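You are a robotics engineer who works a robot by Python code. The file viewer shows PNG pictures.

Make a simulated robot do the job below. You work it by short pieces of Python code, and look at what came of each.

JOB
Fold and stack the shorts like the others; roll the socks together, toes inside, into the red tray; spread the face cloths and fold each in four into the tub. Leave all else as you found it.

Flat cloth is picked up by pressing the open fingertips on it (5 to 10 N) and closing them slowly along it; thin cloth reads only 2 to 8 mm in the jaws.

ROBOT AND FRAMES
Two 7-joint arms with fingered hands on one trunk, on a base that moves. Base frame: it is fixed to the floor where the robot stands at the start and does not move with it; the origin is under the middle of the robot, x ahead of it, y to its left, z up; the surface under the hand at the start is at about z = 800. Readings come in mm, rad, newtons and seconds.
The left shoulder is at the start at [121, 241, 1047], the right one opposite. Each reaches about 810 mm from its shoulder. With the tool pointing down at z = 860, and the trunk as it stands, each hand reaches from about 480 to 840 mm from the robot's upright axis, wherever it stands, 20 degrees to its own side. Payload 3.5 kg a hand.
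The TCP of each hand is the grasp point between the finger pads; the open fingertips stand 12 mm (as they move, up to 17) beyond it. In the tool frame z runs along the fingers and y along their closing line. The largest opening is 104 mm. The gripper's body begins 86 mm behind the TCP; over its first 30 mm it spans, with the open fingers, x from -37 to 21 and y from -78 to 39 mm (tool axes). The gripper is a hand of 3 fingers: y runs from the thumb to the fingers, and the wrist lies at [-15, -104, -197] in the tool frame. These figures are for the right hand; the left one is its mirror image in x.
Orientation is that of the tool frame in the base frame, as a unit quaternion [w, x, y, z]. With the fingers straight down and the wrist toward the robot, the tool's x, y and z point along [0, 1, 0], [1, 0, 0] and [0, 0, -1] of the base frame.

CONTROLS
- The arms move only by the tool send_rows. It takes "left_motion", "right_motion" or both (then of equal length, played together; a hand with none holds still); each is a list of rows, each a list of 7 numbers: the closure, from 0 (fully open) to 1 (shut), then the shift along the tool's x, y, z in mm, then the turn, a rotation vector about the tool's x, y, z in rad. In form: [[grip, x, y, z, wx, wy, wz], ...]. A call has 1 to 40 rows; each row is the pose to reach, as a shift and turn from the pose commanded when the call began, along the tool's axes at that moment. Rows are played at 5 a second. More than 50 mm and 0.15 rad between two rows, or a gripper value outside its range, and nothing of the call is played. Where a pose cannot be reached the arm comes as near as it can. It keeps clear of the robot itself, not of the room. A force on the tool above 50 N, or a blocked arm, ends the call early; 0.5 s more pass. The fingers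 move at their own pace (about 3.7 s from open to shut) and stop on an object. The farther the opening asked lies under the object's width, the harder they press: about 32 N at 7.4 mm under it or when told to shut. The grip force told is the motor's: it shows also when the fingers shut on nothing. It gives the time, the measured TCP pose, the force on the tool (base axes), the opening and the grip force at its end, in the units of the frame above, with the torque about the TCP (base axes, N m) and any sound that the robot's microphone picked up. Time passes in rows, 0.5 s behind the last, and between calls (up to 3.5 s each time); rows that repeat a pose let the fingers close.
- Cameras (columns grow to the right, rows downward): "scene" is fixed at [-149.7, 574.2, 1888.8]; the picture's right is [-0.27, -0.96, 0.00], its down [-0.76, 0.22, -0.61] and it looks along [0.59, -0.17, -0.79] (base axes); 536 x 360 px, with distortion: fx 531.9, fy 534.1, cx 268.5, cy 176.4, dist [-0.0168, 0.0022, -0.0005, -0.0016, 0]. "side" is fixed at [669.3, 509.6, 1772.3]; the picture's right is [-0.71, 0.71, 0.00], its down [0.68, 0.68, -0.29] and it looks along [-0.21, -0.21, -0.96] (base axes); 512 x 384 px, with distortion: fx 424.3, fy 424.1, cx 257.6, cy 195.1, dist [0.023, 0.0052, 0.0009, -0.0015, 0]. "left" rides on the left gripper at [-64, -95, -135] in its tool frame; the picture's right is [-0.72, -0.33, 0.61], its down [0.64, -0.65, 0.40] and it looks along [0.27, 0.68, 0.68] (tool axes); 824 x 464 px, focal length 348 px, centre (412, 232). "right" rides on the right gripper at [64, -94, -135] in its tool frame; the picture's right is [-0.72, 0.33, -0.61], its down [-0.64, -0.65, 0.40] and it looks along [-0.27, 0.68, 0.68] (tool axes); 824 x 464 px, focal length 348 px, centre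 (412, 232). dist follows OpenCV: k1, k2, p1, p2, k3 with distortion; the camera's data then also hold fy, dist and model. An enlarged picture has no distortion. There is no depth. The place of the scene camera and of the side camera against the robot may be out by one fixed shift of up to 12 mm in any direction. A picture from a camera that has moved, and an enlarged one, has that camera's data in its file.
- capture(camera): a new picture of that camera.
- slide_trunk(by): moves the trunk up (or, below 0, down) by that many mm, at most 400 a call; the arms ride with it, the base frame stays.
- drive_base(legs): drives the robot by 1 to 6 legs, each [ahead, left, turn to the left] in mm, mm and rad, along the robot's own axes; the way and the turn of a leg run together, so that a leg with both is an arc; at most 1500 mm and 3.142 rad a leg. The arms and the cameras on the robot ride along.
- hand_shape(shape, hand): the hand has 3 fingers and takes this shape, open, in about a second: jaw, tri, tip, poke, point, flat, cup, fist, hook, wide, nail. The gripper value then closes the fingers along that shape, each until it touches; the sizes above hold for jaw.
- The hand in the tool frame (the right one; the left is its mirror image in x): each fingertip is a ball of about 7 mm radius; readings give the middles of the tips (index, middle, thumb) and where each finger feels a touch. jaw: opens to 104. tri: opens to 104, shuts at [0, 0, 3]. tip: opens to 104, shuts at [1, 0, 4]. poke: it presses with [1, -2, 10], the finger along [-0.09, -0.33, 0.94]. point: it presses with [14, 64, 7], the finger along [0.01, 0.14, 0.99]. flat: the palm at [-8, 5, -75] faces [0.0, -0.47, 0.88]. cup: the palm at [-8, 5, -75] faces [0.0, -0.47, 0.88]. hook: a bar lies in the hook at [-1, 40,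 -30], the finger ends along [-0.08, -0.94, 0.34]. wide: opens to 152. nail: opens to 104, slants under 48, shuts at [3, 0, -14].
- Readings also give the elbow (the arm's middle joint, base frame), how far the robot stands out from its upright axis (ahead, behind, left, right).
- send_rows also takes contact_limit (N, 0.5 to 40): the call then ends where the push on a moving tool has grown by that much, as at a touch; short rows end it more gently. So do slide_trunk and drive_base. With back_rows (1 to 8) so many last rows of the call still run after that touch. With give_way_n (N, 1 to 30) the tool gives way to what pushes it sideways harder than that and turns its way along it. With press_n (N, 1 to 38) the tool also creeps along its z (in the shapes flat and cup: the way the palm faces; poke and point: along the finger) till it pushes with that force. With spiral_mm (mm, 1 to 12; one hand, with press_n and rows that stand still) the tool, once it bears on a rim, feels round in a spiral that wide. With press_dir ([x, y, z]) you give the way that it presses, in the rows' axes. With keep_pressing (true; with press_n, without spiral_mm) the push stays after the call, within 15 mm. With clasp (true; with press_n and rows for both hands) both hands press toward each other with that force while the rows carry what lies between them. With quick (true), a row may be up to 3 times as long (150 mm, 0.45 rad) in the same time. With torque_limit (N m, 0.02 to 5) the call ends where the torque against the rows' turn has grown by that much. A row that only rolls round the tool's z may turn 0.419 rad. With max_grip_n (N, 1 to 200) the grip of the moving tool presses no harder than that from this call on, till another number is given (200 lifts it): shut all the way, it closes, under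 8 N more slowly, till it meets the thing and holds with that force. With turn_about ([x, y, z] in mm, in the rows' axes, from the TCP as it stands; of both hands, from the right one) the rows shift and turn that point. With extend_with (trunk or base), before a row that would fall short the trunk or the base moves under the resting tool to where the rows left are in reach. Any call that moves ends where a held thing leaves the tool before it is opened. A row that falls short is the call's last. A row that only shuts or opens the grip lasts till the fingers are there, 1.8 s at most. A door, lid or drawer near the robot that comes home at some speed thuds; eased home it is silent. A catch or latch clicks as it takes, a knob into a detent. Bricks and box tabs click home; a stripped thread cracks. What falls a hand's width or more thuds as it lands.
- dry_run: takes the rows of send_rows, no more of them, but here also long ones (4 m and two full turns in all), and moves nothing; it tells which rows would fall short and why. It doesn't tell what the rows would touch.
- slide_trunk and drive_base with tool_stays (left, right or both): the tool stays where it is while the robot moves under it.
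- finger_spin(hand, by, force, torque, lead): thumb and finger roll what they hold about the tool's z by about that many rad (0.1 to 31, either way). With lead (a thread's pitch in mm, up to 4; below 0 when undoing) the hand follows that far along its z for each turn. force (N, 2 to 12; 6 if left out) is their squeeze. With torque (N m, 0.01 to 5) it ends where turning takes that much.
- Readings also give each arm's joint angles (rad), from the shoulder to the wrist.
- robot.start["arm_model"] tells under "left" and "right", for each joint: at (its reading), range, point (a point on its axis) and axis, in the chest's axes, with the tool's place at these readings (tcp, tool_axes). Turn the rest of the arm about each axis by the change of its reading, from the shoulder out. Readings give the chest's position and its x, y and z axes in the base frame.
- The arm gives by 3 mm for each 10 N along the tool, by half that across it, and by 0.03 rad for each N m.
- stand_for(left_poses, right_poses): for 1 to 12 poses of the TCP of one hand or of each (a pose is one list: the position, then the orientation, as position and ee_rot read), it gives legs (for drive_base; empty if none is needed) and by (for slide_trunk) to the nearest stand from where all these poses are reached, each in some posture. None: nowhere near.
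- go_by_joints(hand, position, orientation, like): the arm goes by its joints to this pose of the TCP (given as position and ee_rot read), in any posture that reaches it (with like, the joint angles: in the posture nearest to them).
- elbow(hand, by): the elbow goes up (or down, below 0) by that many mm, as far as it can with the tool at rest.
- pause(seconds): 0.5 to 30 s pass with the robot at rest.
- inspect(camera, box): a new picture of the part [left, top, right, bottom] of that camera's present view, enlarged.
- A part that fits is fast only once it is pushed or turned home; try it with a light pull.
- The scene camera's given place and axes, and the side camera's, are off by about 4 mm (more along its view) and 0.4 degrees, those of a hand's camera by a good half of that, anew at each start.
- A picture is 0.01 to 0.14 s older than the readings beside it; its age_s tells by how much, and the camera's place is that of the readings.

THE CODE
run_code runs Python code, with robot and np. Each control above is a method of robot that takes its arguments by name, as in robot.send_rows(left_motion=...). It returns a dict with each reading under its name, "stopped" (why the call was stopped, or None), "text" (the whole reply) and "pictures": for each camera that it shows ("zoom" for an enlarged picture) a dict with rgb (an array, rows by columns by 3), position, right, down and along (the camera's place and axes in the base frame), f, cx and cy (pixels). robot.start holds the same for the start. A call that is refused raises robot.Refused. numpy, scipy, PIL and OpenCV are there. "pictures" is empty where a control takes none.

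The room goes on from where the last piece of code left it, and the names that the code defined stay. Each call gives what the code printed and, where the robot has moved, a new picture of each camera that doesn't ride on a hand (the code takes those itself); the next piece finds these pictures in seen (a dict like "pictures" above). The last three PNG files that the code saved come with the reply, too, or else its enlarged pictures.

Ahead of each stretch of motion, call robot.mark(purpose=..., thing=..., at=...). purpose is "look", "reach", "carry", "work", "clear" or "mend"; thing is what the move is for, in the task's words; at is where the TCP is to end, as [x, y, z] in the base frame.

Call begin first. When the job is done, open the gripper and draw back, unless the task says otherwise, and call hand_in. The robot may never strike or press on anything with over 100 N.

Request:
begin()

```text
The code runs in /workdir/runs/start0.
time: 0.0
left_position: [347.3, 412.5, 1025.0]
left_ee_rot: [0.0, 0.707, 0.707, 0.0]
left_ft_force: [0.0, 0.0, 0.0]
left_moment: [0.0, 0.0, 0.0]
left_finger_gap: 103.7
left_grip_force: 0.0
left_shape: jaw
left_fingertips: [[-7.1, 58.0, 2.6], [10.9, 59.2, 3.8], [0.5, -59.0, 2.1]]
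left_joint angles: [-0.836, 1.307, 2.002, 2.325, 1.773, -1.71, 0.515]
left_elbow: [67.0, 538.0, 1034.0]
right_position: [409.2, 10.3, 953.3]
right_ee_rot: [-0.001, 0.706, 0.708, -0.001]
right_ft_force: [0.0, 0.0, 0.0]
right_moment: [0.0, 0.0, 0.0]
right_finger_gap: 103.5
right_grip_force: 0.1
right_shape: jaw
right_fingertips: [[5.8, 58.1, 3.0], [-11.2, 59.5, 3.9], [-0.5, -59.3, 2.7]]
right_joint angles: [2.316, 0.192, -1.529, 2.192, -1.714, 1.681, -1.154]
right_elbow: [390.0, -270.0, 1182.0]
trunk travel left (down, up): [-147.0, 608.0]
robot x, y, heading: [-4.0, 3.1, -0.001]
stands out: [490.0, 240.0, 600.0, 330.0]
chest position: [101.6, -0.0, 1052.5]
chest axes: [[0.9594, 0.0, -0.2821], [0.0, 1.0, 0.0], [0.2821, 0.0, 0.9594]]
at 0 s; pictures: scene, side
```

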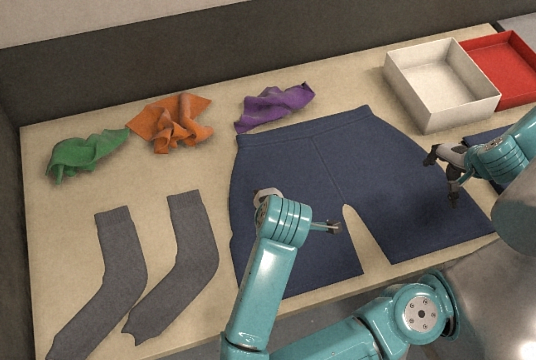

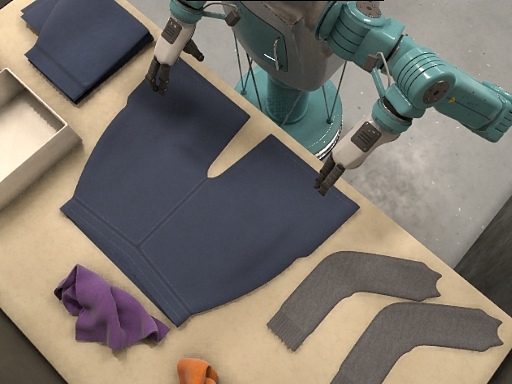

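```python
import numpy as np, cv2, json
from PIL import Image
print(robot.start.keys())
for k,v in robot.start.items():
    if k not in('pictures','text'): print(k, v)
for c,p in robot.start['pictures'].items():
    print(c,{k:(v if k!='rgb' else v.shape) for k,v in p.items()})
r=robot.inspect(camera='scene',box=[380,0,536,200])
print(r['text'])
r=robot.inspect(camera='side',box=[0,0,200,150])
r=robot.capture(camera='right')
Image.fromarray(r['pictures']['right']['rgb']).save('right.png')
```

```text
dict_keys(['stopped', 'text', 'time', 'left_position', 'left_ee_rot', 'left_ft_force', 'left_moment', 'left_finger_gap', 'left_grip_force', 'left_shape', 'left_fingertips', 'left_joint angles', 'left_elbow', 'right_position', 'right_ee_rot', 'right_ft_force', 'right_moment', 'right_finger_gap', 'right_grip_force', 'right_shape', 'right_fingertips', 'right_joint angles', 'right_elbow', 'trunk travel left (down, up)', 'robot x, y, heading', 'stands out', 'chest position', 'chest axes', 'pictures', 'arm_model'])
stopped None
time 0.0
left_position [347.3, 412.5, 1025.0]
left_ee_rot [0.0, 0.707, 0.707, 0.0]
left_ft_force [0.0, 0.0, 0.0]
left_moment [0.0, 0.0, 0.0]
left_finger_gap 103.7
left_grip_force 0.0
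left_shape jaw
left_fingertips [[-7.1, 58.0, 2.6], [10.9, 59.2, 3.8], [0.5, -59.0, 2.1]]
left_joint angles [-0.836, 1.307, 2.002, 2.325, 1.773, -1.71, 0.515]
left_elbow [67.0, 538.0, 1034.0]
right_position [409.2, 10.3, 953.3]
right_ee_rot [-0.001, 0.706, 0.708, -0.001]
right_ft_force [0.0, 0.0, 0.0]
right_moment [0.0, 0.0, 0.0]
right_finger_gap 103.5
right_grip_force 0.1
right_shape jaw
right_fingertips [[5.8, 58.1, 3.0], [-11.2, 59.5, 3.9], [-0.5, -59.3, 2.7]]
right_joint angles [2.316, 0.192, -1.529, 2.192, -1.714, 1.681, -1.154]
right_elbow [390.0, -270.0, 1182.0]
trunk travel left (down, up) [-147.0, 608.0]
robot x, y, heading [-4.0, 3.1, -0.001]
stands out [490.0, 240.0, 600.0, 330.0]
chest position [101.6, -0.0, 1052.5]
chest axes [[0.9594, 0.0, -0.2821], [0.0, 1.0, 0.0], [0.2821, 0.0, 0.9594]]
arm_model {'left': {'at': [-0.83584, 1.30708, 2.00172, 2.32443, 1.77395, -1.71007, 0.51452], 'range': [[-1.15192, 2.96706], [-0.40143, 2.56563], [-2.56563, 2.56563], [0.03491, 2.51327], [-2.86234, 2.86234], [-2.00713, 2.00713], [-3.00197, 3.00197]], 'point': [[20.0, 173.5, 0.0], [20.0, 240.5, 0.0], [2.5, 327.9, -15.8], [-27.7, 538.5, -26.9], [11.4, 519.9, 56.1], [87.6, 427.5, 202.7], [131.8, 427.6, 169.9]], 'axis': [[0.0, -1.0, 0.0], [0.6705, 0.0, -0.7419], [0.1934, -0.9654, 0.1748], [0.9084, 0.1089, -0.4036], [-0.4026, 0.4879, -0.7745], [-0.2936, -0.8702, -0.3956], [-0.8027, -0.0003, 0.5964]], 'slides': [False, False, False, False, False, False, False], 'tcp': [243.5, 412.5, 42.9], 'tool_axes': [[0.0001, 1.0, 0.0008], [0.9594, -0.0003, 0.2821], [0.2821, 0.0007, -0.9594]]}, 'right': {'at': [2.31658, 0.19111, -1.52926, 2.19213, -1.71426, 1.68005, -1.15384], 'range': [[-1.15192, 2.96706], [-0.40143, 2.56563], [-2.56563, 2.56563], [0.03491, 2.51327], [-2.86234, 2.86234], [-2.00713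, 2.00713], [-3.00197, 3.00197]], 'point': [[20.0, -173.5, 0.0], [20.0, -240.5, 0.0], [85.3, -257.7, 60.3], [240.7, -269.6, 205.5], [230.1, -176.8, 200.7], [167.7, -4.8, 151.8], [211.8, -4.8, 118.9]], 'axis': [[0.0, -1.0, 0.0], [0.6786, 0.0, -0.7345], [0.7211, -0.19, 0.6662], [-0.6838, -0.0407, 0.7285], [-0.3293, 0.9082, -0.2583], [-0.5466, -0.4065, -0.7321], [0.8012, 0.0002, -0.5984]], 'slides': [False, False, False, False, False, False, False], 'tcp': [323.2, 10.3, -8.3], 'tool_axes': [[-0.0011, 1.0, -0.0012], [0.9601, 0.0014, 0.2798], [0.2798, -0.0008, -0.9601]]}}
scene {'position': array([-149.7,  574.2, 1888.8]), 'right': array([-0.2742, -0.9617,  0.    ]), 'down': array([-0.7606,  0.2169, -0.612 ]), 'along': array([ 0.5885, -0.1678, -0.7909]), 'f': 531.9, 'cx': 268.5, 'cy': 176.4, 'fy': 534.1, 'dist': array([-0.0168,  0.0022, -0.0005, -0.0016,  0.    ]), 'model': 'radial', 'age_s': 0.103, 'rgb': (360, 536, 3)}
right {'position': array([ 314.6,   73.9, 1089.7]), 'right': array([ 0.3282, -0.7184,  0.6133]), 'down': array([-0.6539, -0.6414, -0.4013]), 'along': array([ 0.6817, -0.2693, -0.6803]), 'f': 348.5, 'cx': 412.0, 'cy': 232.0, 'age_s': 0.044, 'rgb': (464, 824, 3)}
left {'position': array([ 253.5,  348.8, 1160.7]), 'right': array([-0.3276, -0.7187, -0.6134]), 'down': array([-0.652 ,  0.6418, -0.4038]), 'along': array([ 0.6838,  0.2676, -0.6788]), 'f': 348.5, 'cx': 412.0, 'cy': 232.0, 'age_s': 0.046, 'rgb': (464, 824, 3)}
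side {'position': array([ 669.3,  509.6, 1772.3]), 'right': array([-0.7071,  0.7071,  0.    ]), 'down': array([ 0.6764,  0.6764, -0.2914]), 'along': array([-0.2061, -0.2061, -0.9566]), 'f': 424.3, 'cx': 257.6, 'cy': 195.1, 'fy': 424.1, 'dist': array([ 0.023 ,  0.0052,  0.0009, -0.0015,  0.    ]), 'model': 'radial', 'age_s': 0.115, 'rgb': (384, 512, 3)}
1.78 times; it has an f, cx and cy of its own
at 0 s; pictures: right.png
```

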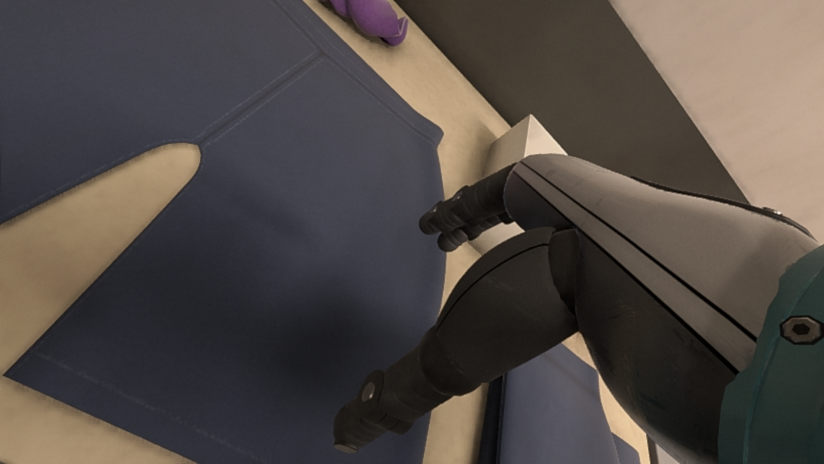

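```python
def save(r,name,key=None):
    p=r['pictures']
    p=p[key] if key else list(p.values())[0]
    Image.fromarray(p['rgb']).save(name); return p
def ray(cam,u,v):
    u=np.atleast_1d(np.asarray(u,float)); v=np.atleast_1d(np.asarray(v,float))
    fx=cam['f']; fy=cam.get('fy',fx)
    x=(u-cam['cx'])/fx; y=(v-cam['cy'])/fy
    if 'dist' in cam and cam['dist'] is not None:
        K=np.array([[fx,0,cam['cx']],[0,fy,cam['cy']],[0,0,1]])
        pts=cv2.undistortPoints(np.stack([u,v],1).reshape(-1,1,2),K,np.array(cam['dist'],float)).reshape(-1,2)
        x,y=pts[:,0],pts[:,1]
    d=x[:,None]*cam['right']+y[:,None]*cam['down']+cam['along']
    return d
def px2w(cam,u,v,z=800):
    d=ray(cam,u,v); t=(z-cam['position'][2])/d[:,2]
    out=cam['position']+t[:,None]*d
    return out[0] if out.shape[0]==1 else out
def w2px(cam,P):
    P=np.atleast_2d(np.asarray(P,float))-cam['position']
    X=P@cam['right'];Y=P@cam['down'];Z=P@cam['along']
    x=X/Z;y=Y/Z
    if 'dist' in cam and cam['dist'] is not None:
        k1,k2,p1,p2,k3=cam['dist']; r2=x*x+y*y
        f=1+k1*r2+k2*r2**2+k3*r2**3
        x,y=x*f+2*p1*x*y+p2*(r2+2*x*x), y*f+p1*(r2+2*y*y)+2*p2*x*y
    u=cam['f']*x+cam['cx']; v=cam.get('fy',cam['f'])*y+cam['cy']
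    u[Z<=0]=-1e4
    return np.stack([u,v],1)
def topview(cam,xr=(150,1100),yr=(-700,1100),z=800,s=0.6,grid=100,name=None):
    # image: up = +x, left = +y
    H=int((xr[1]-xr[0])*s); W=int((yr[1]-yr[0])*s)
    xs=xr[1]-(np.arange(H)+.5)/s; ys=yr[1]-(np.arange(W)+.5)/s
    X,Y=np.meshgrid(xs,ys,indexing='ij')
    P=np.stack([X.ravel(),Y.ravel(),np.full(X.size,z)],1)
    uv=w2px(cam,P).astype(np.float32)
    im=cv2.remap(cam['rgb'],uv[:,0].reshape(H,W),uv[:,1].reshape(H,W),cv2.INTER_CUBIC)
    im=np.ascontiguousarray(im)
    if grid:
        ov=im.copy()
        for x in range(int(np.ceil(xr[0]/grid))*grid,xr[1],grid):
            r=int((xr[1]-x)*s); cv2.line(ov,(0,r),(W,r),(255,255,0),1); cv2.putText(im,str(x),(2,r-2),0,0.4,(0,255,255),1);cv2.putText(ov,str(x),(2,r-2),0,0.4,(0,255,255),1)
        for y in range(int(np.ceil(yr[0]/grid))*grid,yr[1],grid):
            c=int((yr[1]-y)*s); cv2.line(ov,(c,0),(c,H),(255,255,0),1); cv2.putText(im,str(y),(c+2,12),0,0.4,(0,255,255),1);cv2.putText(ov,str(y),(c+2,12),0,0.4,(0,255,255),1)
        im=cv2.addWeighted(im,0.72,ov,0.28,0)
    if name: Image.fromarray(im).save(name)
    return im
S=robot.start['pictures']
topview(S['scene'],name='top_scene.png',s=0.7)
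topview(S['side'],name='top_side.png',s=0.7)
save(robot.inspect(camera='side',box=[0,0,180,135]),'z1.png')
```

```text
at 0 s; pictures: top_scene.png, top_side.png, z1.png
```

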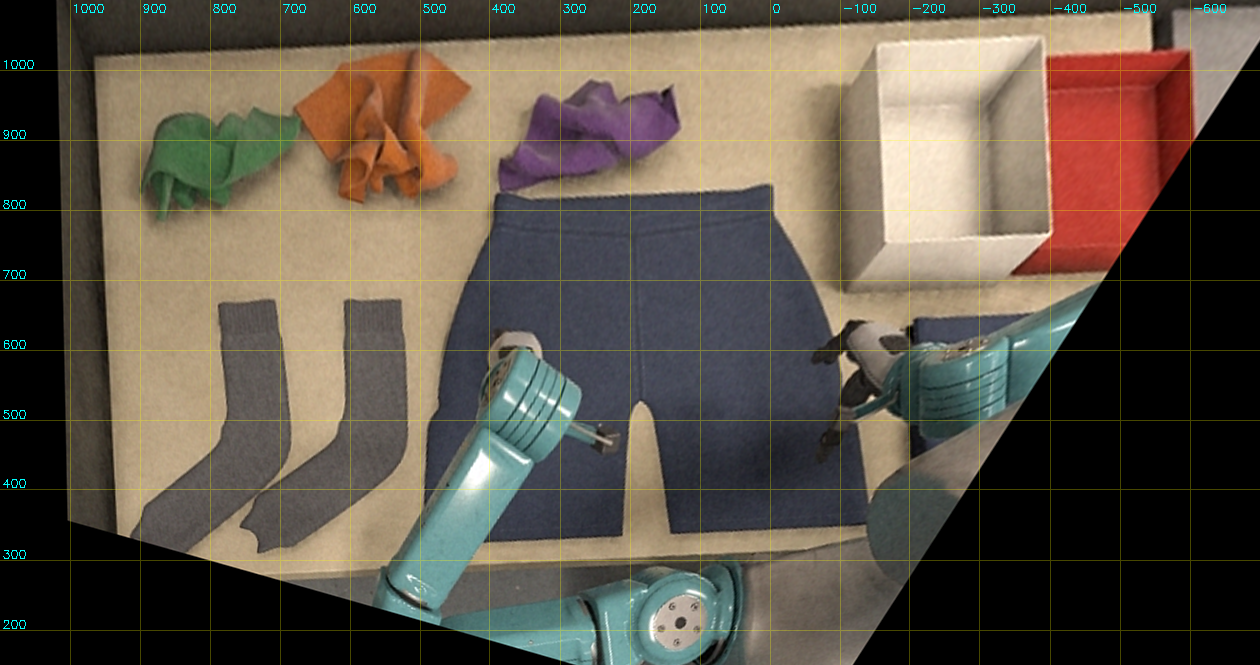

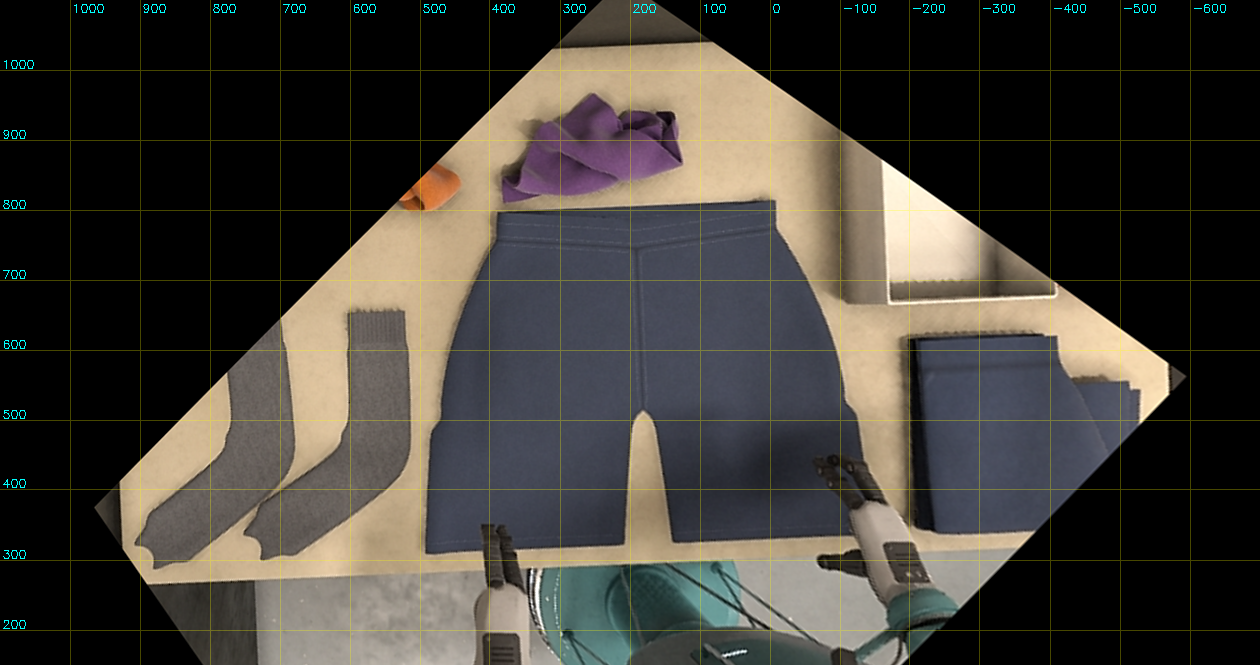

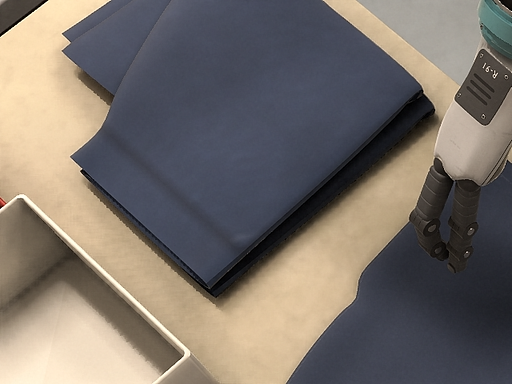

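```python
p=save(robot.inspect(camera='side',box=[10,0,95,64]),'z1.png')
p=save(robot.inspect(camera='side',box=[50,35,160,118]),'z2.png')
p=save(robot.inspect(camera='scene',box=[440,110,536,200]),'z3.png')
for n in ['z1.png','z2.png','z3.png']:
    im=np.array(Image.open(n)).astype(float)
    im=(255*(im/255)**0.6).astype(np.uint8)
    Image.fromarray(im).resize((im.shape[1]*2,im.shape[0]*2),Image.LANCZOS).save(n)
```

```text
at 0 s; pictures: z1.png, z2.png, z3.png
```

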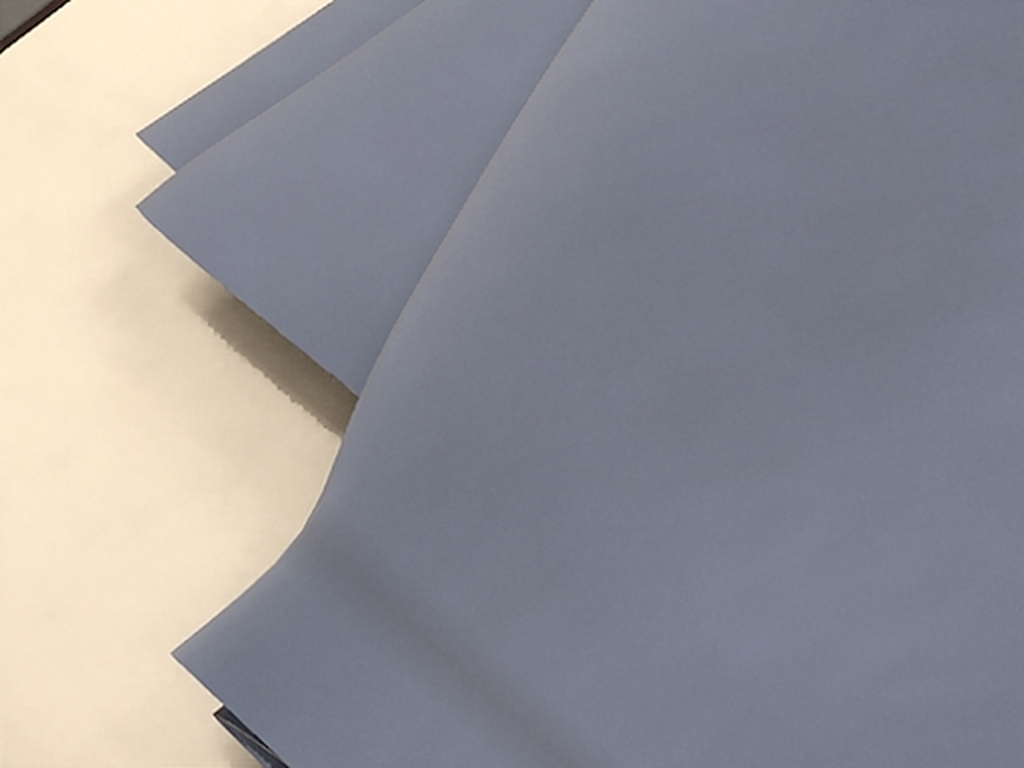

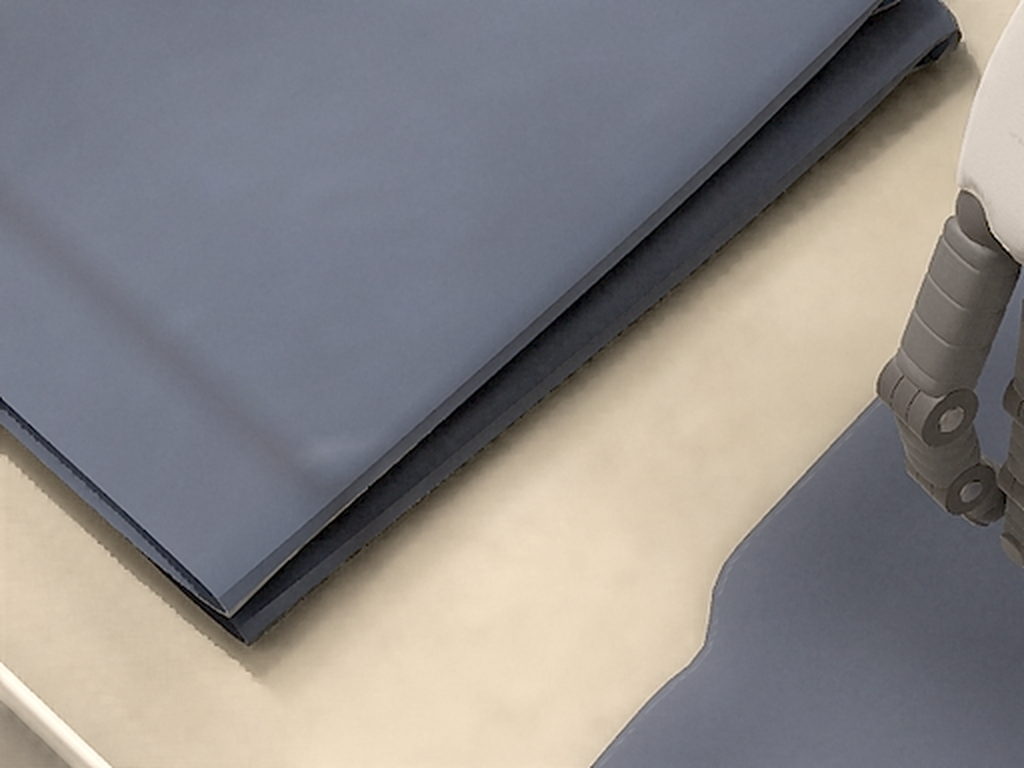

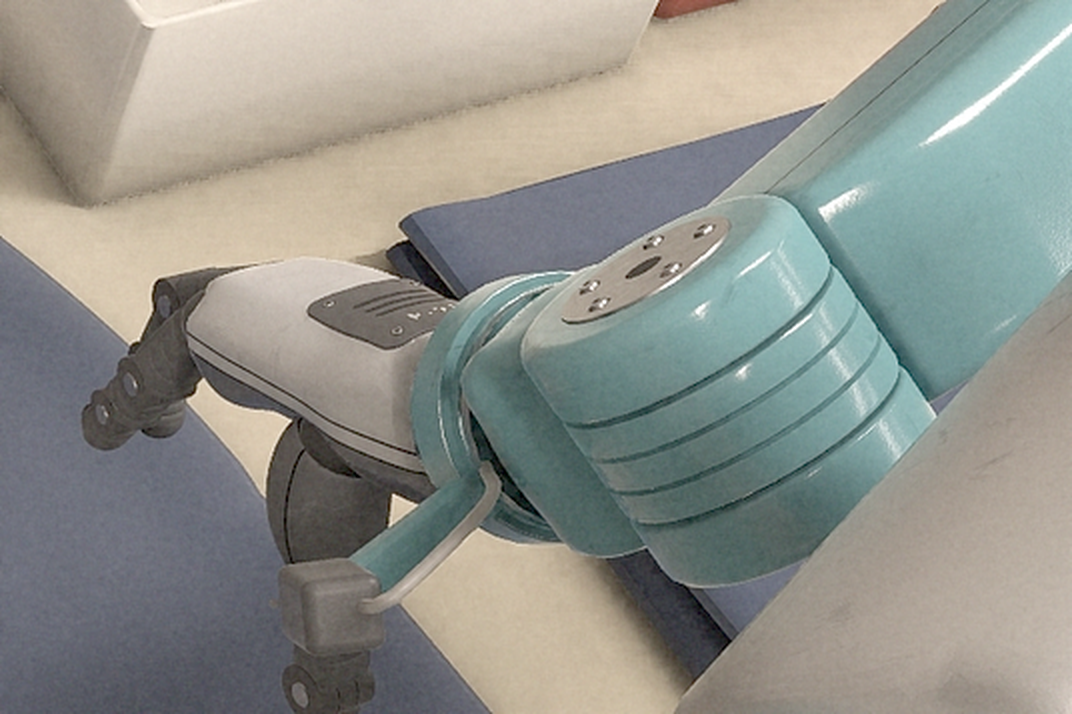

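```python
import time
L0=robot.capture(camera='left')['pictures']['left']; R0=robot.capture(camera='right')['pictures']['right']
Image.fromarray(L0['rgb']).save('left.png')
topview(L0,name='tl.png',s=0.7); topview(R0,name='tr.png',s=0.7)
print([m for m in dir(robot) if not m.startswith('_')])
```

```text
['Refused', 'start']
at 0 s; pictures: left.png, tl.png, tr.png
```

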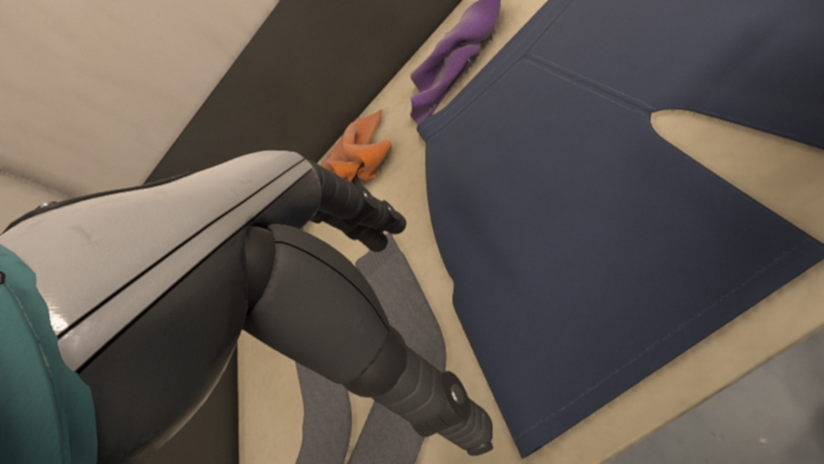

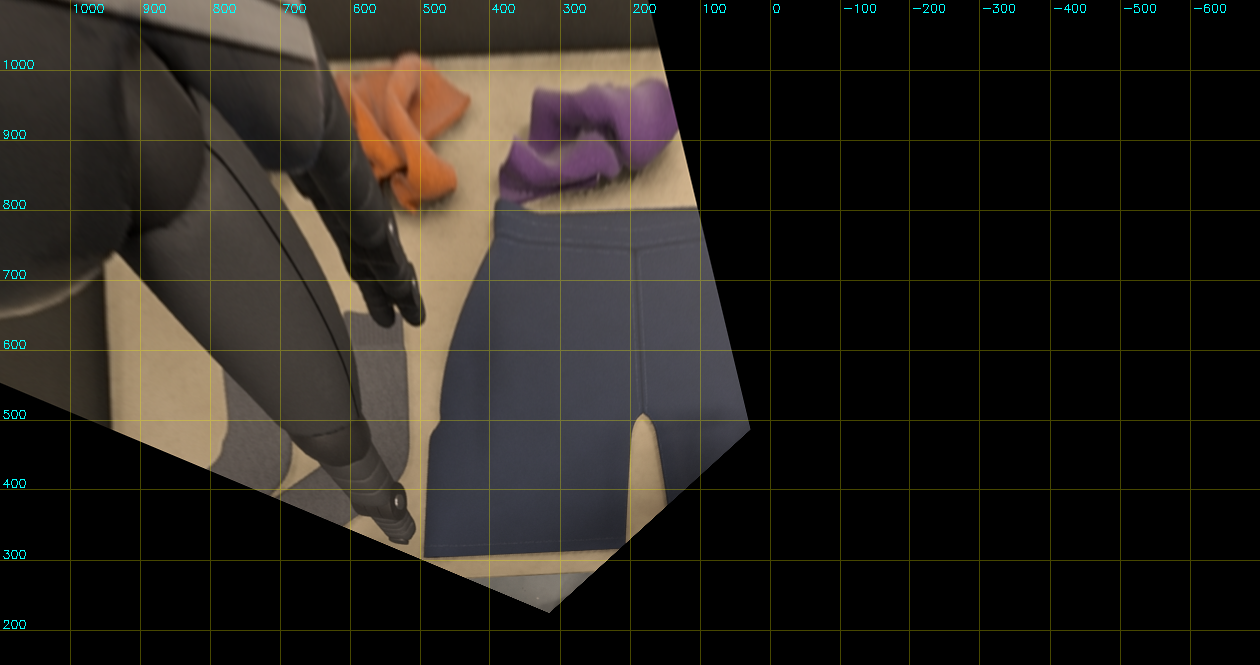

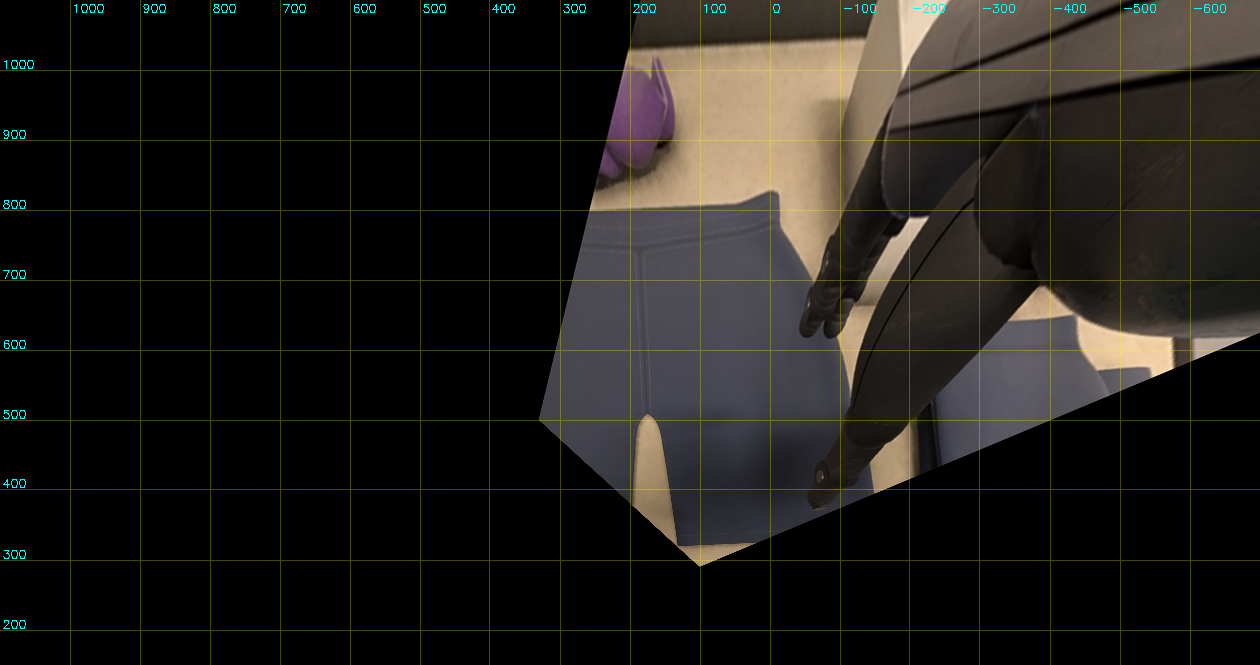

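```python
def zoom(camn,center,half,base=None):
    # enlarged picture about a world point
    c=base if base is not None else S[camn]
    uv=w2px(c,center)[0]; H,W=c['rgb'].shape[:2]
    hw=half; hh=half*H/W
    l=min(max(uv[0]-hw,0),W-2*hw); t=min(max(uv[1]-hh,0),H-2*hh)
    return robot.inspect(camera=camn,box=[int(l),int(t),int(l+2*hw),int(t+2*hh)])['pictures']['zoom']
feat={'crotch':(510,182),'LO':(308,492),'LI':(318,208),'RI':(323,137),'c1':(655,603),'c2':(657,523),'RO':(335,-140)}
rows=[]
Z={}
for cn,b in [('scene',S['scene']),('side',S['side']),('left',L0),('right',R0)]:
    row=[]
    for f,(x,y) in feat.items():
        uv=w2px(b,[x,y,800])[0]; H,W=b['rgb'].shape[:2]
        if -10<uv[0]<W+10 and -10<uv[1]<H+10:
            z=zoom(cn,[x,y,800],50 if cn in('scene','side') else 90,b); Z[cn,f]=z
            im=topview(z,xr=(x-30,x+30),yr=(y-30,y+30),s=3,grid=10)
        else: im=np.zeros((180,180,3),np.uint8)
        row.append(im)
    rows.append(np.hstack(row))
Image.fromarray(np.vstack(rows)).save('cal.png')
print({k:v for k,v in z.items() if k!='rgb'})
```

```text
{'position': array([ 314.6,   73.9, 1089.7]), 'right': array([ 0.3282, -0.7184,  0.6133]), 'down': array([-0.6539, -0.6414, -0.4013]), 'along': array([ 0.6817, -0.2693, -0.6803]), 'f': 1595.2, 'cx': 1886.0, 'cy': -370.0, 'age_s': 0.044}
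at 0 s; pictures: cal.png
```

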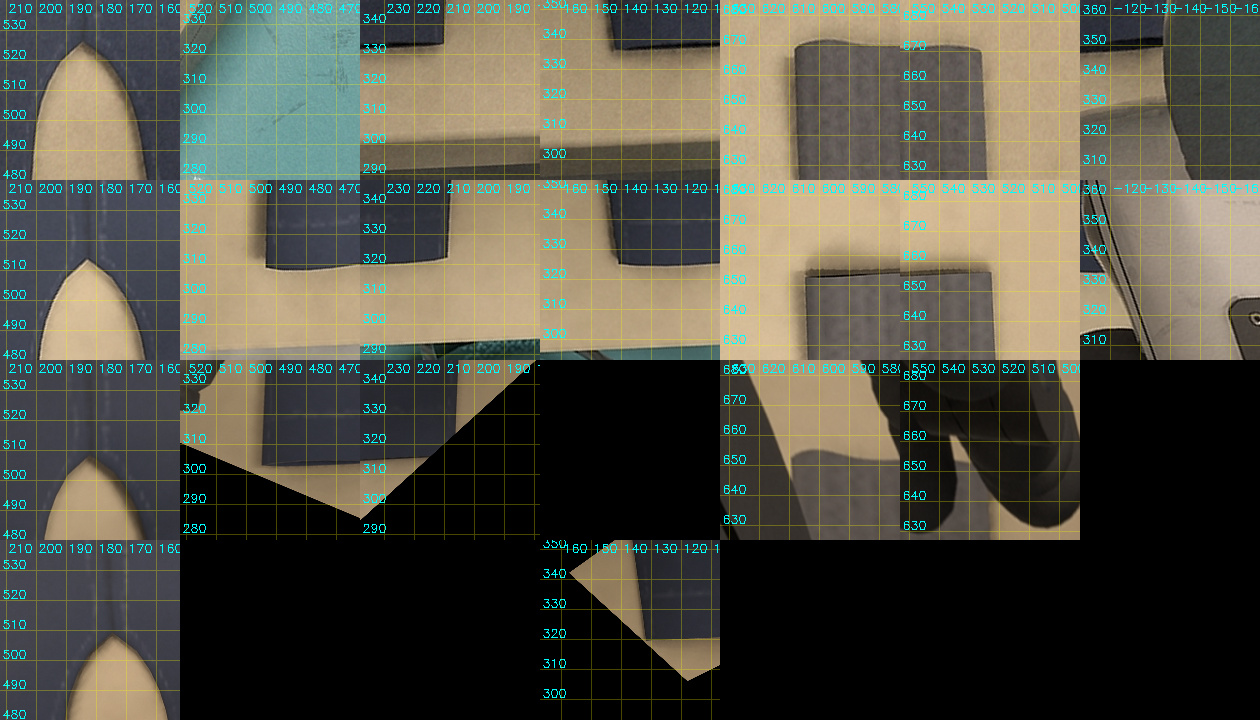

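```python
from scipy.spatial.transform import Rotation as Rot
def q2R(q): return Rot.from_quat([q[1],q[2],q[3],q[0]]).as_matrix()
def R2q(R):
    q=Rot.from_matrix(R).as_quat(); return [float(q[3]),float(q[0]),float(q[1]),float(q[2])]
def tips(st,h):
    R=q2R(st[h+'_ee_rot']); return np.array(st[h+'_position'])+np.array(st[h+'_fingertips'])@R.T
def drawtips(z,T,rad=7):
    im=z['rgb'].copy()
    im=(255*(im/255.)**0.7).astype(np.uint8)
    for p in T:
        uv=w2px(z,p)[0]; d=(p-z['position'])@z['along']
        cv2.circle(im,(int(round(uv[0]*8)),int(round(uv[1]*8))),int(8*rad*z['f']/d),(255,0,0),1,cv2.LINE_AA,3)
    return im
ims=[]
for cn in ['scene','side']:
    row=[]
    for h in ['right','left']:
        T=tips(robot.start,h)
        z=zoom(cn,T.mean(0),55); Z[cn,h]=z
        im=drawtips(z,T); print(cn,h,w2px(z,T).round(1).tolist(),z['f'])
        c=np.zeros((384,540,3),np.uint8); c[:im.shape[0],:im.shape[1]]=im; row.append(c)
    ims.append(np.hstack(row))
Image.fromarray(np.vstack(ims)).save('cal.png')
```

```text
scene right [[213.6, 122.2], [244.7, 113.3], [348.8, 318.7]] 2567.2
scene left [[261.2, 96.8], [217.5, 106.2], [328.8, 349.5]] 2574.9
side right [[205.4, 254.9], [179.6, 235.3], [379.5, 93.2]] 1982.6
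side left [[177.6, 244.0], [208.1, 276.8], [382.1, 67.6]] 1962.2
at 0 s; pictures: cal.png
```

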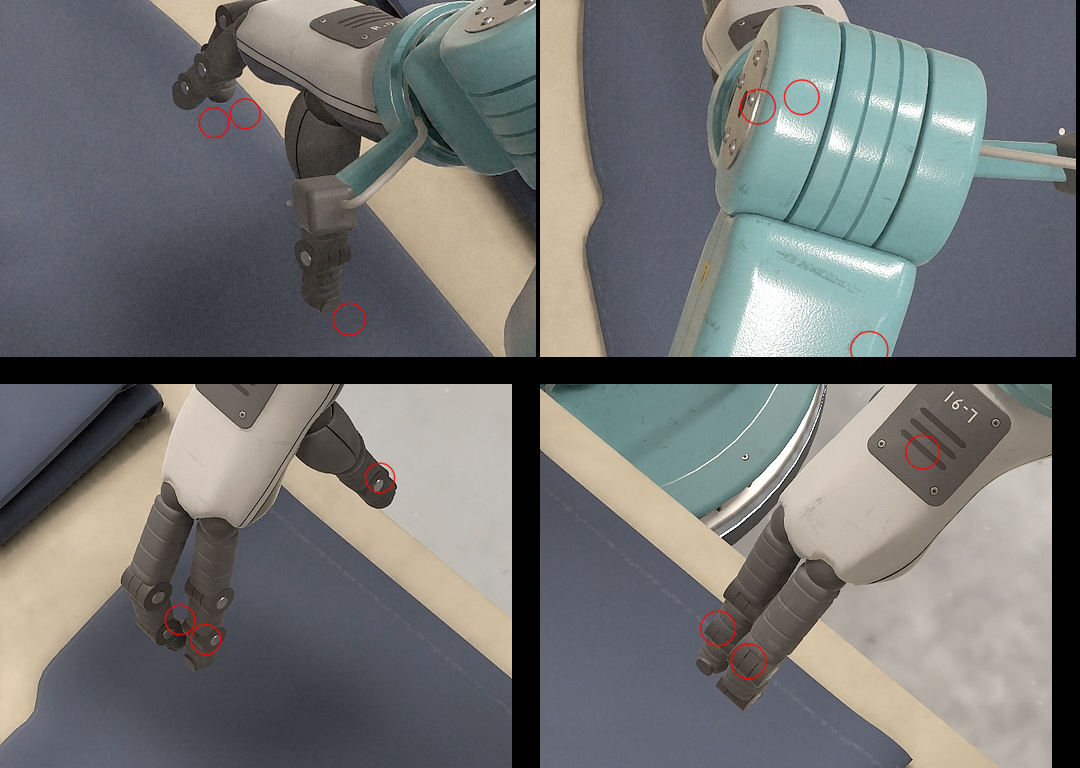

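```python
from scipy.optimize import least_squares
base={'scene':S['scene'],'side':S['side'],'left':L0,'right':R0}
obs=[] # (cam name, cam dict, uv, key or known point, sigma mm)
def addtop(cn,key,x,y,cam=None,sig=1.0):
    cam=cam or base[cn]; obs.append((cn,cam,w2px(cam,[x,y,800])[0],key,sig))
for cn,k,x,y in [('scene','cr',525.7,184.3),('side','cr',513.3,183),('left','cr',507.7,182),('right','cr',508,174.3),
 ('side','LO',308.7,493.3),('left','LO',303,494.7),('scene','LI',333.7,210),('side','LI',322,209),('left','LI',316.3,206.3),
 ('scene','RI',336.3,142.3),('side','RI',325.3,140.7),('right','RI',319.7,131.7),('scene','c1',669.7,608),('side','c1',653,604.3),('left','c1',653.7,609),
 ('scene','c2',670.3,526),('side','c2',656.3,522.7)]: addtop(cn,k,x,y,sig=1.2)
TR=tips(robot.start,'right');TL=tips(robot.start,'left')
for cn,h,T,uvs,sg in [('scene','right',TR,[(187,94),(220,88),(322,294)],1.5),('side','right',TR,[(198,270),(171,252),(381,108)],2),('side','left',TL[:2],[(172,268),(200,302)],3)]:
    for p,uv in zip(T,uvs): obs.append((cn,Z[cn,h],np.array(uv,float),p,sg))
CORR={}
def corr_cam(cn,cam,C=None):
    C=C or CORR; t,w=C[cn]; c=dict(cam)
    A=np.stack([cam['right'],cam['down'],cam['along']],1)
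    A2=A@Rot.from_rotvec(w).as_matrix()
    c['position']=cam['position']+A@t; c['right'],c['down'],c['along']=A2.T
    return c
def bundle(obs,zprior={},verbose=True):
    keys=sorted({o[3] for o in obs if isinstance(o[3],str)})
    def unpack(x):
        C={}; sh=x[:3]
        for i,cn in enumerate(['scene','side','left','right']):
            t=x[3+6*i:6+6*i].copy(); w=x[6+6*i:9+6*i]
            if i<2:
                A=np.stack([S[cn]['right'],S[cn]['down'],S[cn]['along']],1); t=t+A.T@sh
            C[cn]=(t,w)
        return C,{k:x[27+3*j:30+3*j] for j,k in enumerate(keys)}
    def res(x):
        C,P=unpack(x); r=list(x[:3]/7)
        for i in range(4):
            s=1 if i<2 else .55
            r+=list(x[3+6*i:6+6*i]/(np.array([2.5,2.5,4])*s))+list(x[6+6*i:9+6*i]/(0.0045*s))
        for cn,cam,uv,k,sg in obs:
            c=corr_cam(cn,cam,C); p=P[k] if isinstance(k,str) else k
            d=(p-c['position'])@c['along']; r+=list((w2px(c,p)[0]-uv)*d/c['f']/sg)
        for k,(z,sg) in zprior.items():
            if k in P: r.append((P[k][2]-z)/sg)
        return np.array(r)
    x0=np.zeros(27+3*len(keys))
    for j,k in enumerate(keys):
        o=[o for o in obs if isinstance(o[3],str) and o[3]==k][0]; x0[27+3*j:30+3*j]=px2w(o[1],*o[2])
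    s=least_squares(res,x0,x_scale='jac'); C,P=unpack(s.x)
    if verbose:
        print('cost',s.cost,'shift',s.x[:3].round(1))
        for k in P: print(k,P[k].round(1))
        for k in C: print(k,C[k][0].round(1),np.degrees(C[k][1]).round(2))
    return C,P
CORR,P=bundle(obs,{k:(803,5) for k in ['cr','LO','LI','RI','c1','c2']})
def cap(cn): return corr_cam(cn,robot.capture(camera=cn)['pictures'][cn])
def zm(cn,center,half,b=None):
    if b is None: b=corr_cam(cn,S[cn]) if cn in('scene','side') else cap(cn)
    return corr_cam(cn,zoom(cn,center,half,b))
def tri(*views):
    A=np.zeros((3,3));b=np.zeros(3);ds=[]
    for cam,u,v in views:
        d=ray(cam,u,v)[0]; d/=np.linalg.norm(d); M=np.eye(3)-np.outer(d,d); A+=M;b+=M@cam['position']; ds.append((M,cam['position']))
    p=np.linalg.solve(A,b); return p.round(1),[round(float(np.linalg.norm(M@(p-c))),1) for M,c in ds]
zs=corr_cam('scene',robot.inspect(camera='scene',box=[370,20,536,170])['pictures']['zoom'])
zd=corr_cam('side',robot.inspect(camera='side',box=[0,0,230,220])['pictures']['zoom'])
Image.fromarray(zs['rgb']).save('a.png');Image.fromarray(zd['rgb']).save('b.png')
print(zs['rgb'].shape,zd['rgb'].shape)
```

```text
cost 10.322910118379546 shift [-8.3 -4.4  0. ]
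LI [315.5 204.9 802.6]
LO [302.3 489.5 804.9]
RI [318.6 136.  800.3]
c1 [645.3 600.5 806.5]
c2 [648.6 519.2 802.8]
cr [507.  178.8 800.4]
scene [ 7.2  6.4 -4. ] [-0.3   0.16 -0.08]
side [ 2.9 -8.9  1. ] [-0.06 -0.04 -0.13]
left [ 1.3 -0.8 -0.4] [ 0.08  0.12 -0.04]
right [-1.5 -1.4 -2.5] [ 0.06 -0.11  0.05]
(357, 536, 3) (384, 512, 3)
at 0 s; pictures: a.png, b.png
```

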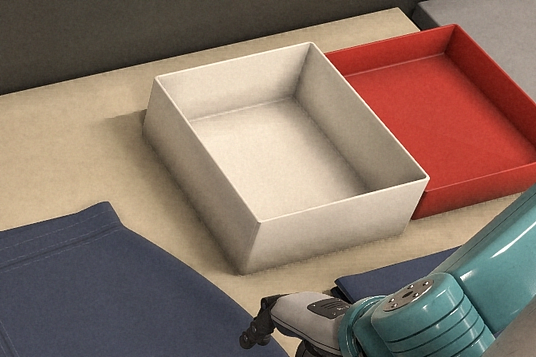

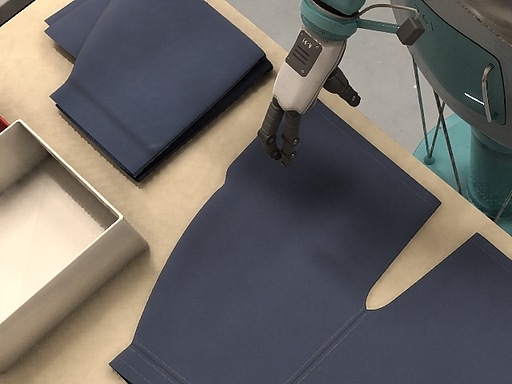

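```python
print('tub NL top',tri((zs,260,222),(zd,123,215)))
print('tub NR top',tri((zs,429,177),(zd,21,120)))
print('tub NL bot',tri((zs,243,274),(zd,148,248)))
print('stack top FL',tri((zs,336,280),(zd,131,176)))
zt=tri((zs,260,222),(zd,123,215))[0][2]
print('tub top',px2w(zs,[260,429,312,156],[222,177,42,77],zt).round())
print('tub bot',px2w(zs,[243,402,141],[274,234,133],800).round())
for z in (830,840,850): print('tray top',z,px2w(zs,[455,421,536],[24,193,160],z).round())
print('tray bot',px2w(zs,[412],[219],800).round())
Sc=corr_cam('scene',S['scene']);Sd=corr_cam('side',S['side'])
topview(Sd,xr=(260,900),yr=(-600,560),z=803,s=1.1,grid=50,name='a.png')
topview(zd,xr=(280,700),yr=(-600,-100),z=830,s=2,grid=50,name='b.png')
topview(corr_cam('right',R0),xr=(280,700),yr=(-600,-100),z=830,s=2,grid=50,name='c.png')
```

```text
tub NL top (array([ 657.7, -109.4,  891.5]), [1.0, 1.0])
tub NR top (array([ 668.8, -323. ,  891.9]), [0.5, 0.5])
tub NL bot (array([ 664. , -113.5,  795.8]), [2.4, 2.4])
stack top FL (array([ 611.4, -201. ,  818.6]), [1.4, 1.4])
tub top [[ 657. -108.  892.]
 [ 669. -324.  892.]
 [ 922. -312.  892.]
 [ 913.  -97.  892.]]
tub bot [[ 662. -114.  800.]
 [ 668. -324.  800.]
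 [ 916.  -96.  800.]]
tray top 830 [[ 971. -569.  830.]
 [ 699. -356.  830.]
 [ 711. -520.  830.]]
tray top 840 [[ 960. -558.  840.]
 [ 691. -347.  840.]
 [ 703. -510.  840.]]
tray top 850 [[ 950. -547.  850.]
 [ 683. -338.  850.]
 [ 695. -499.  850.]]
tray bot [ 687. -348.  800.]
at 0 s; pictures: a.png, b.png, c.png
```

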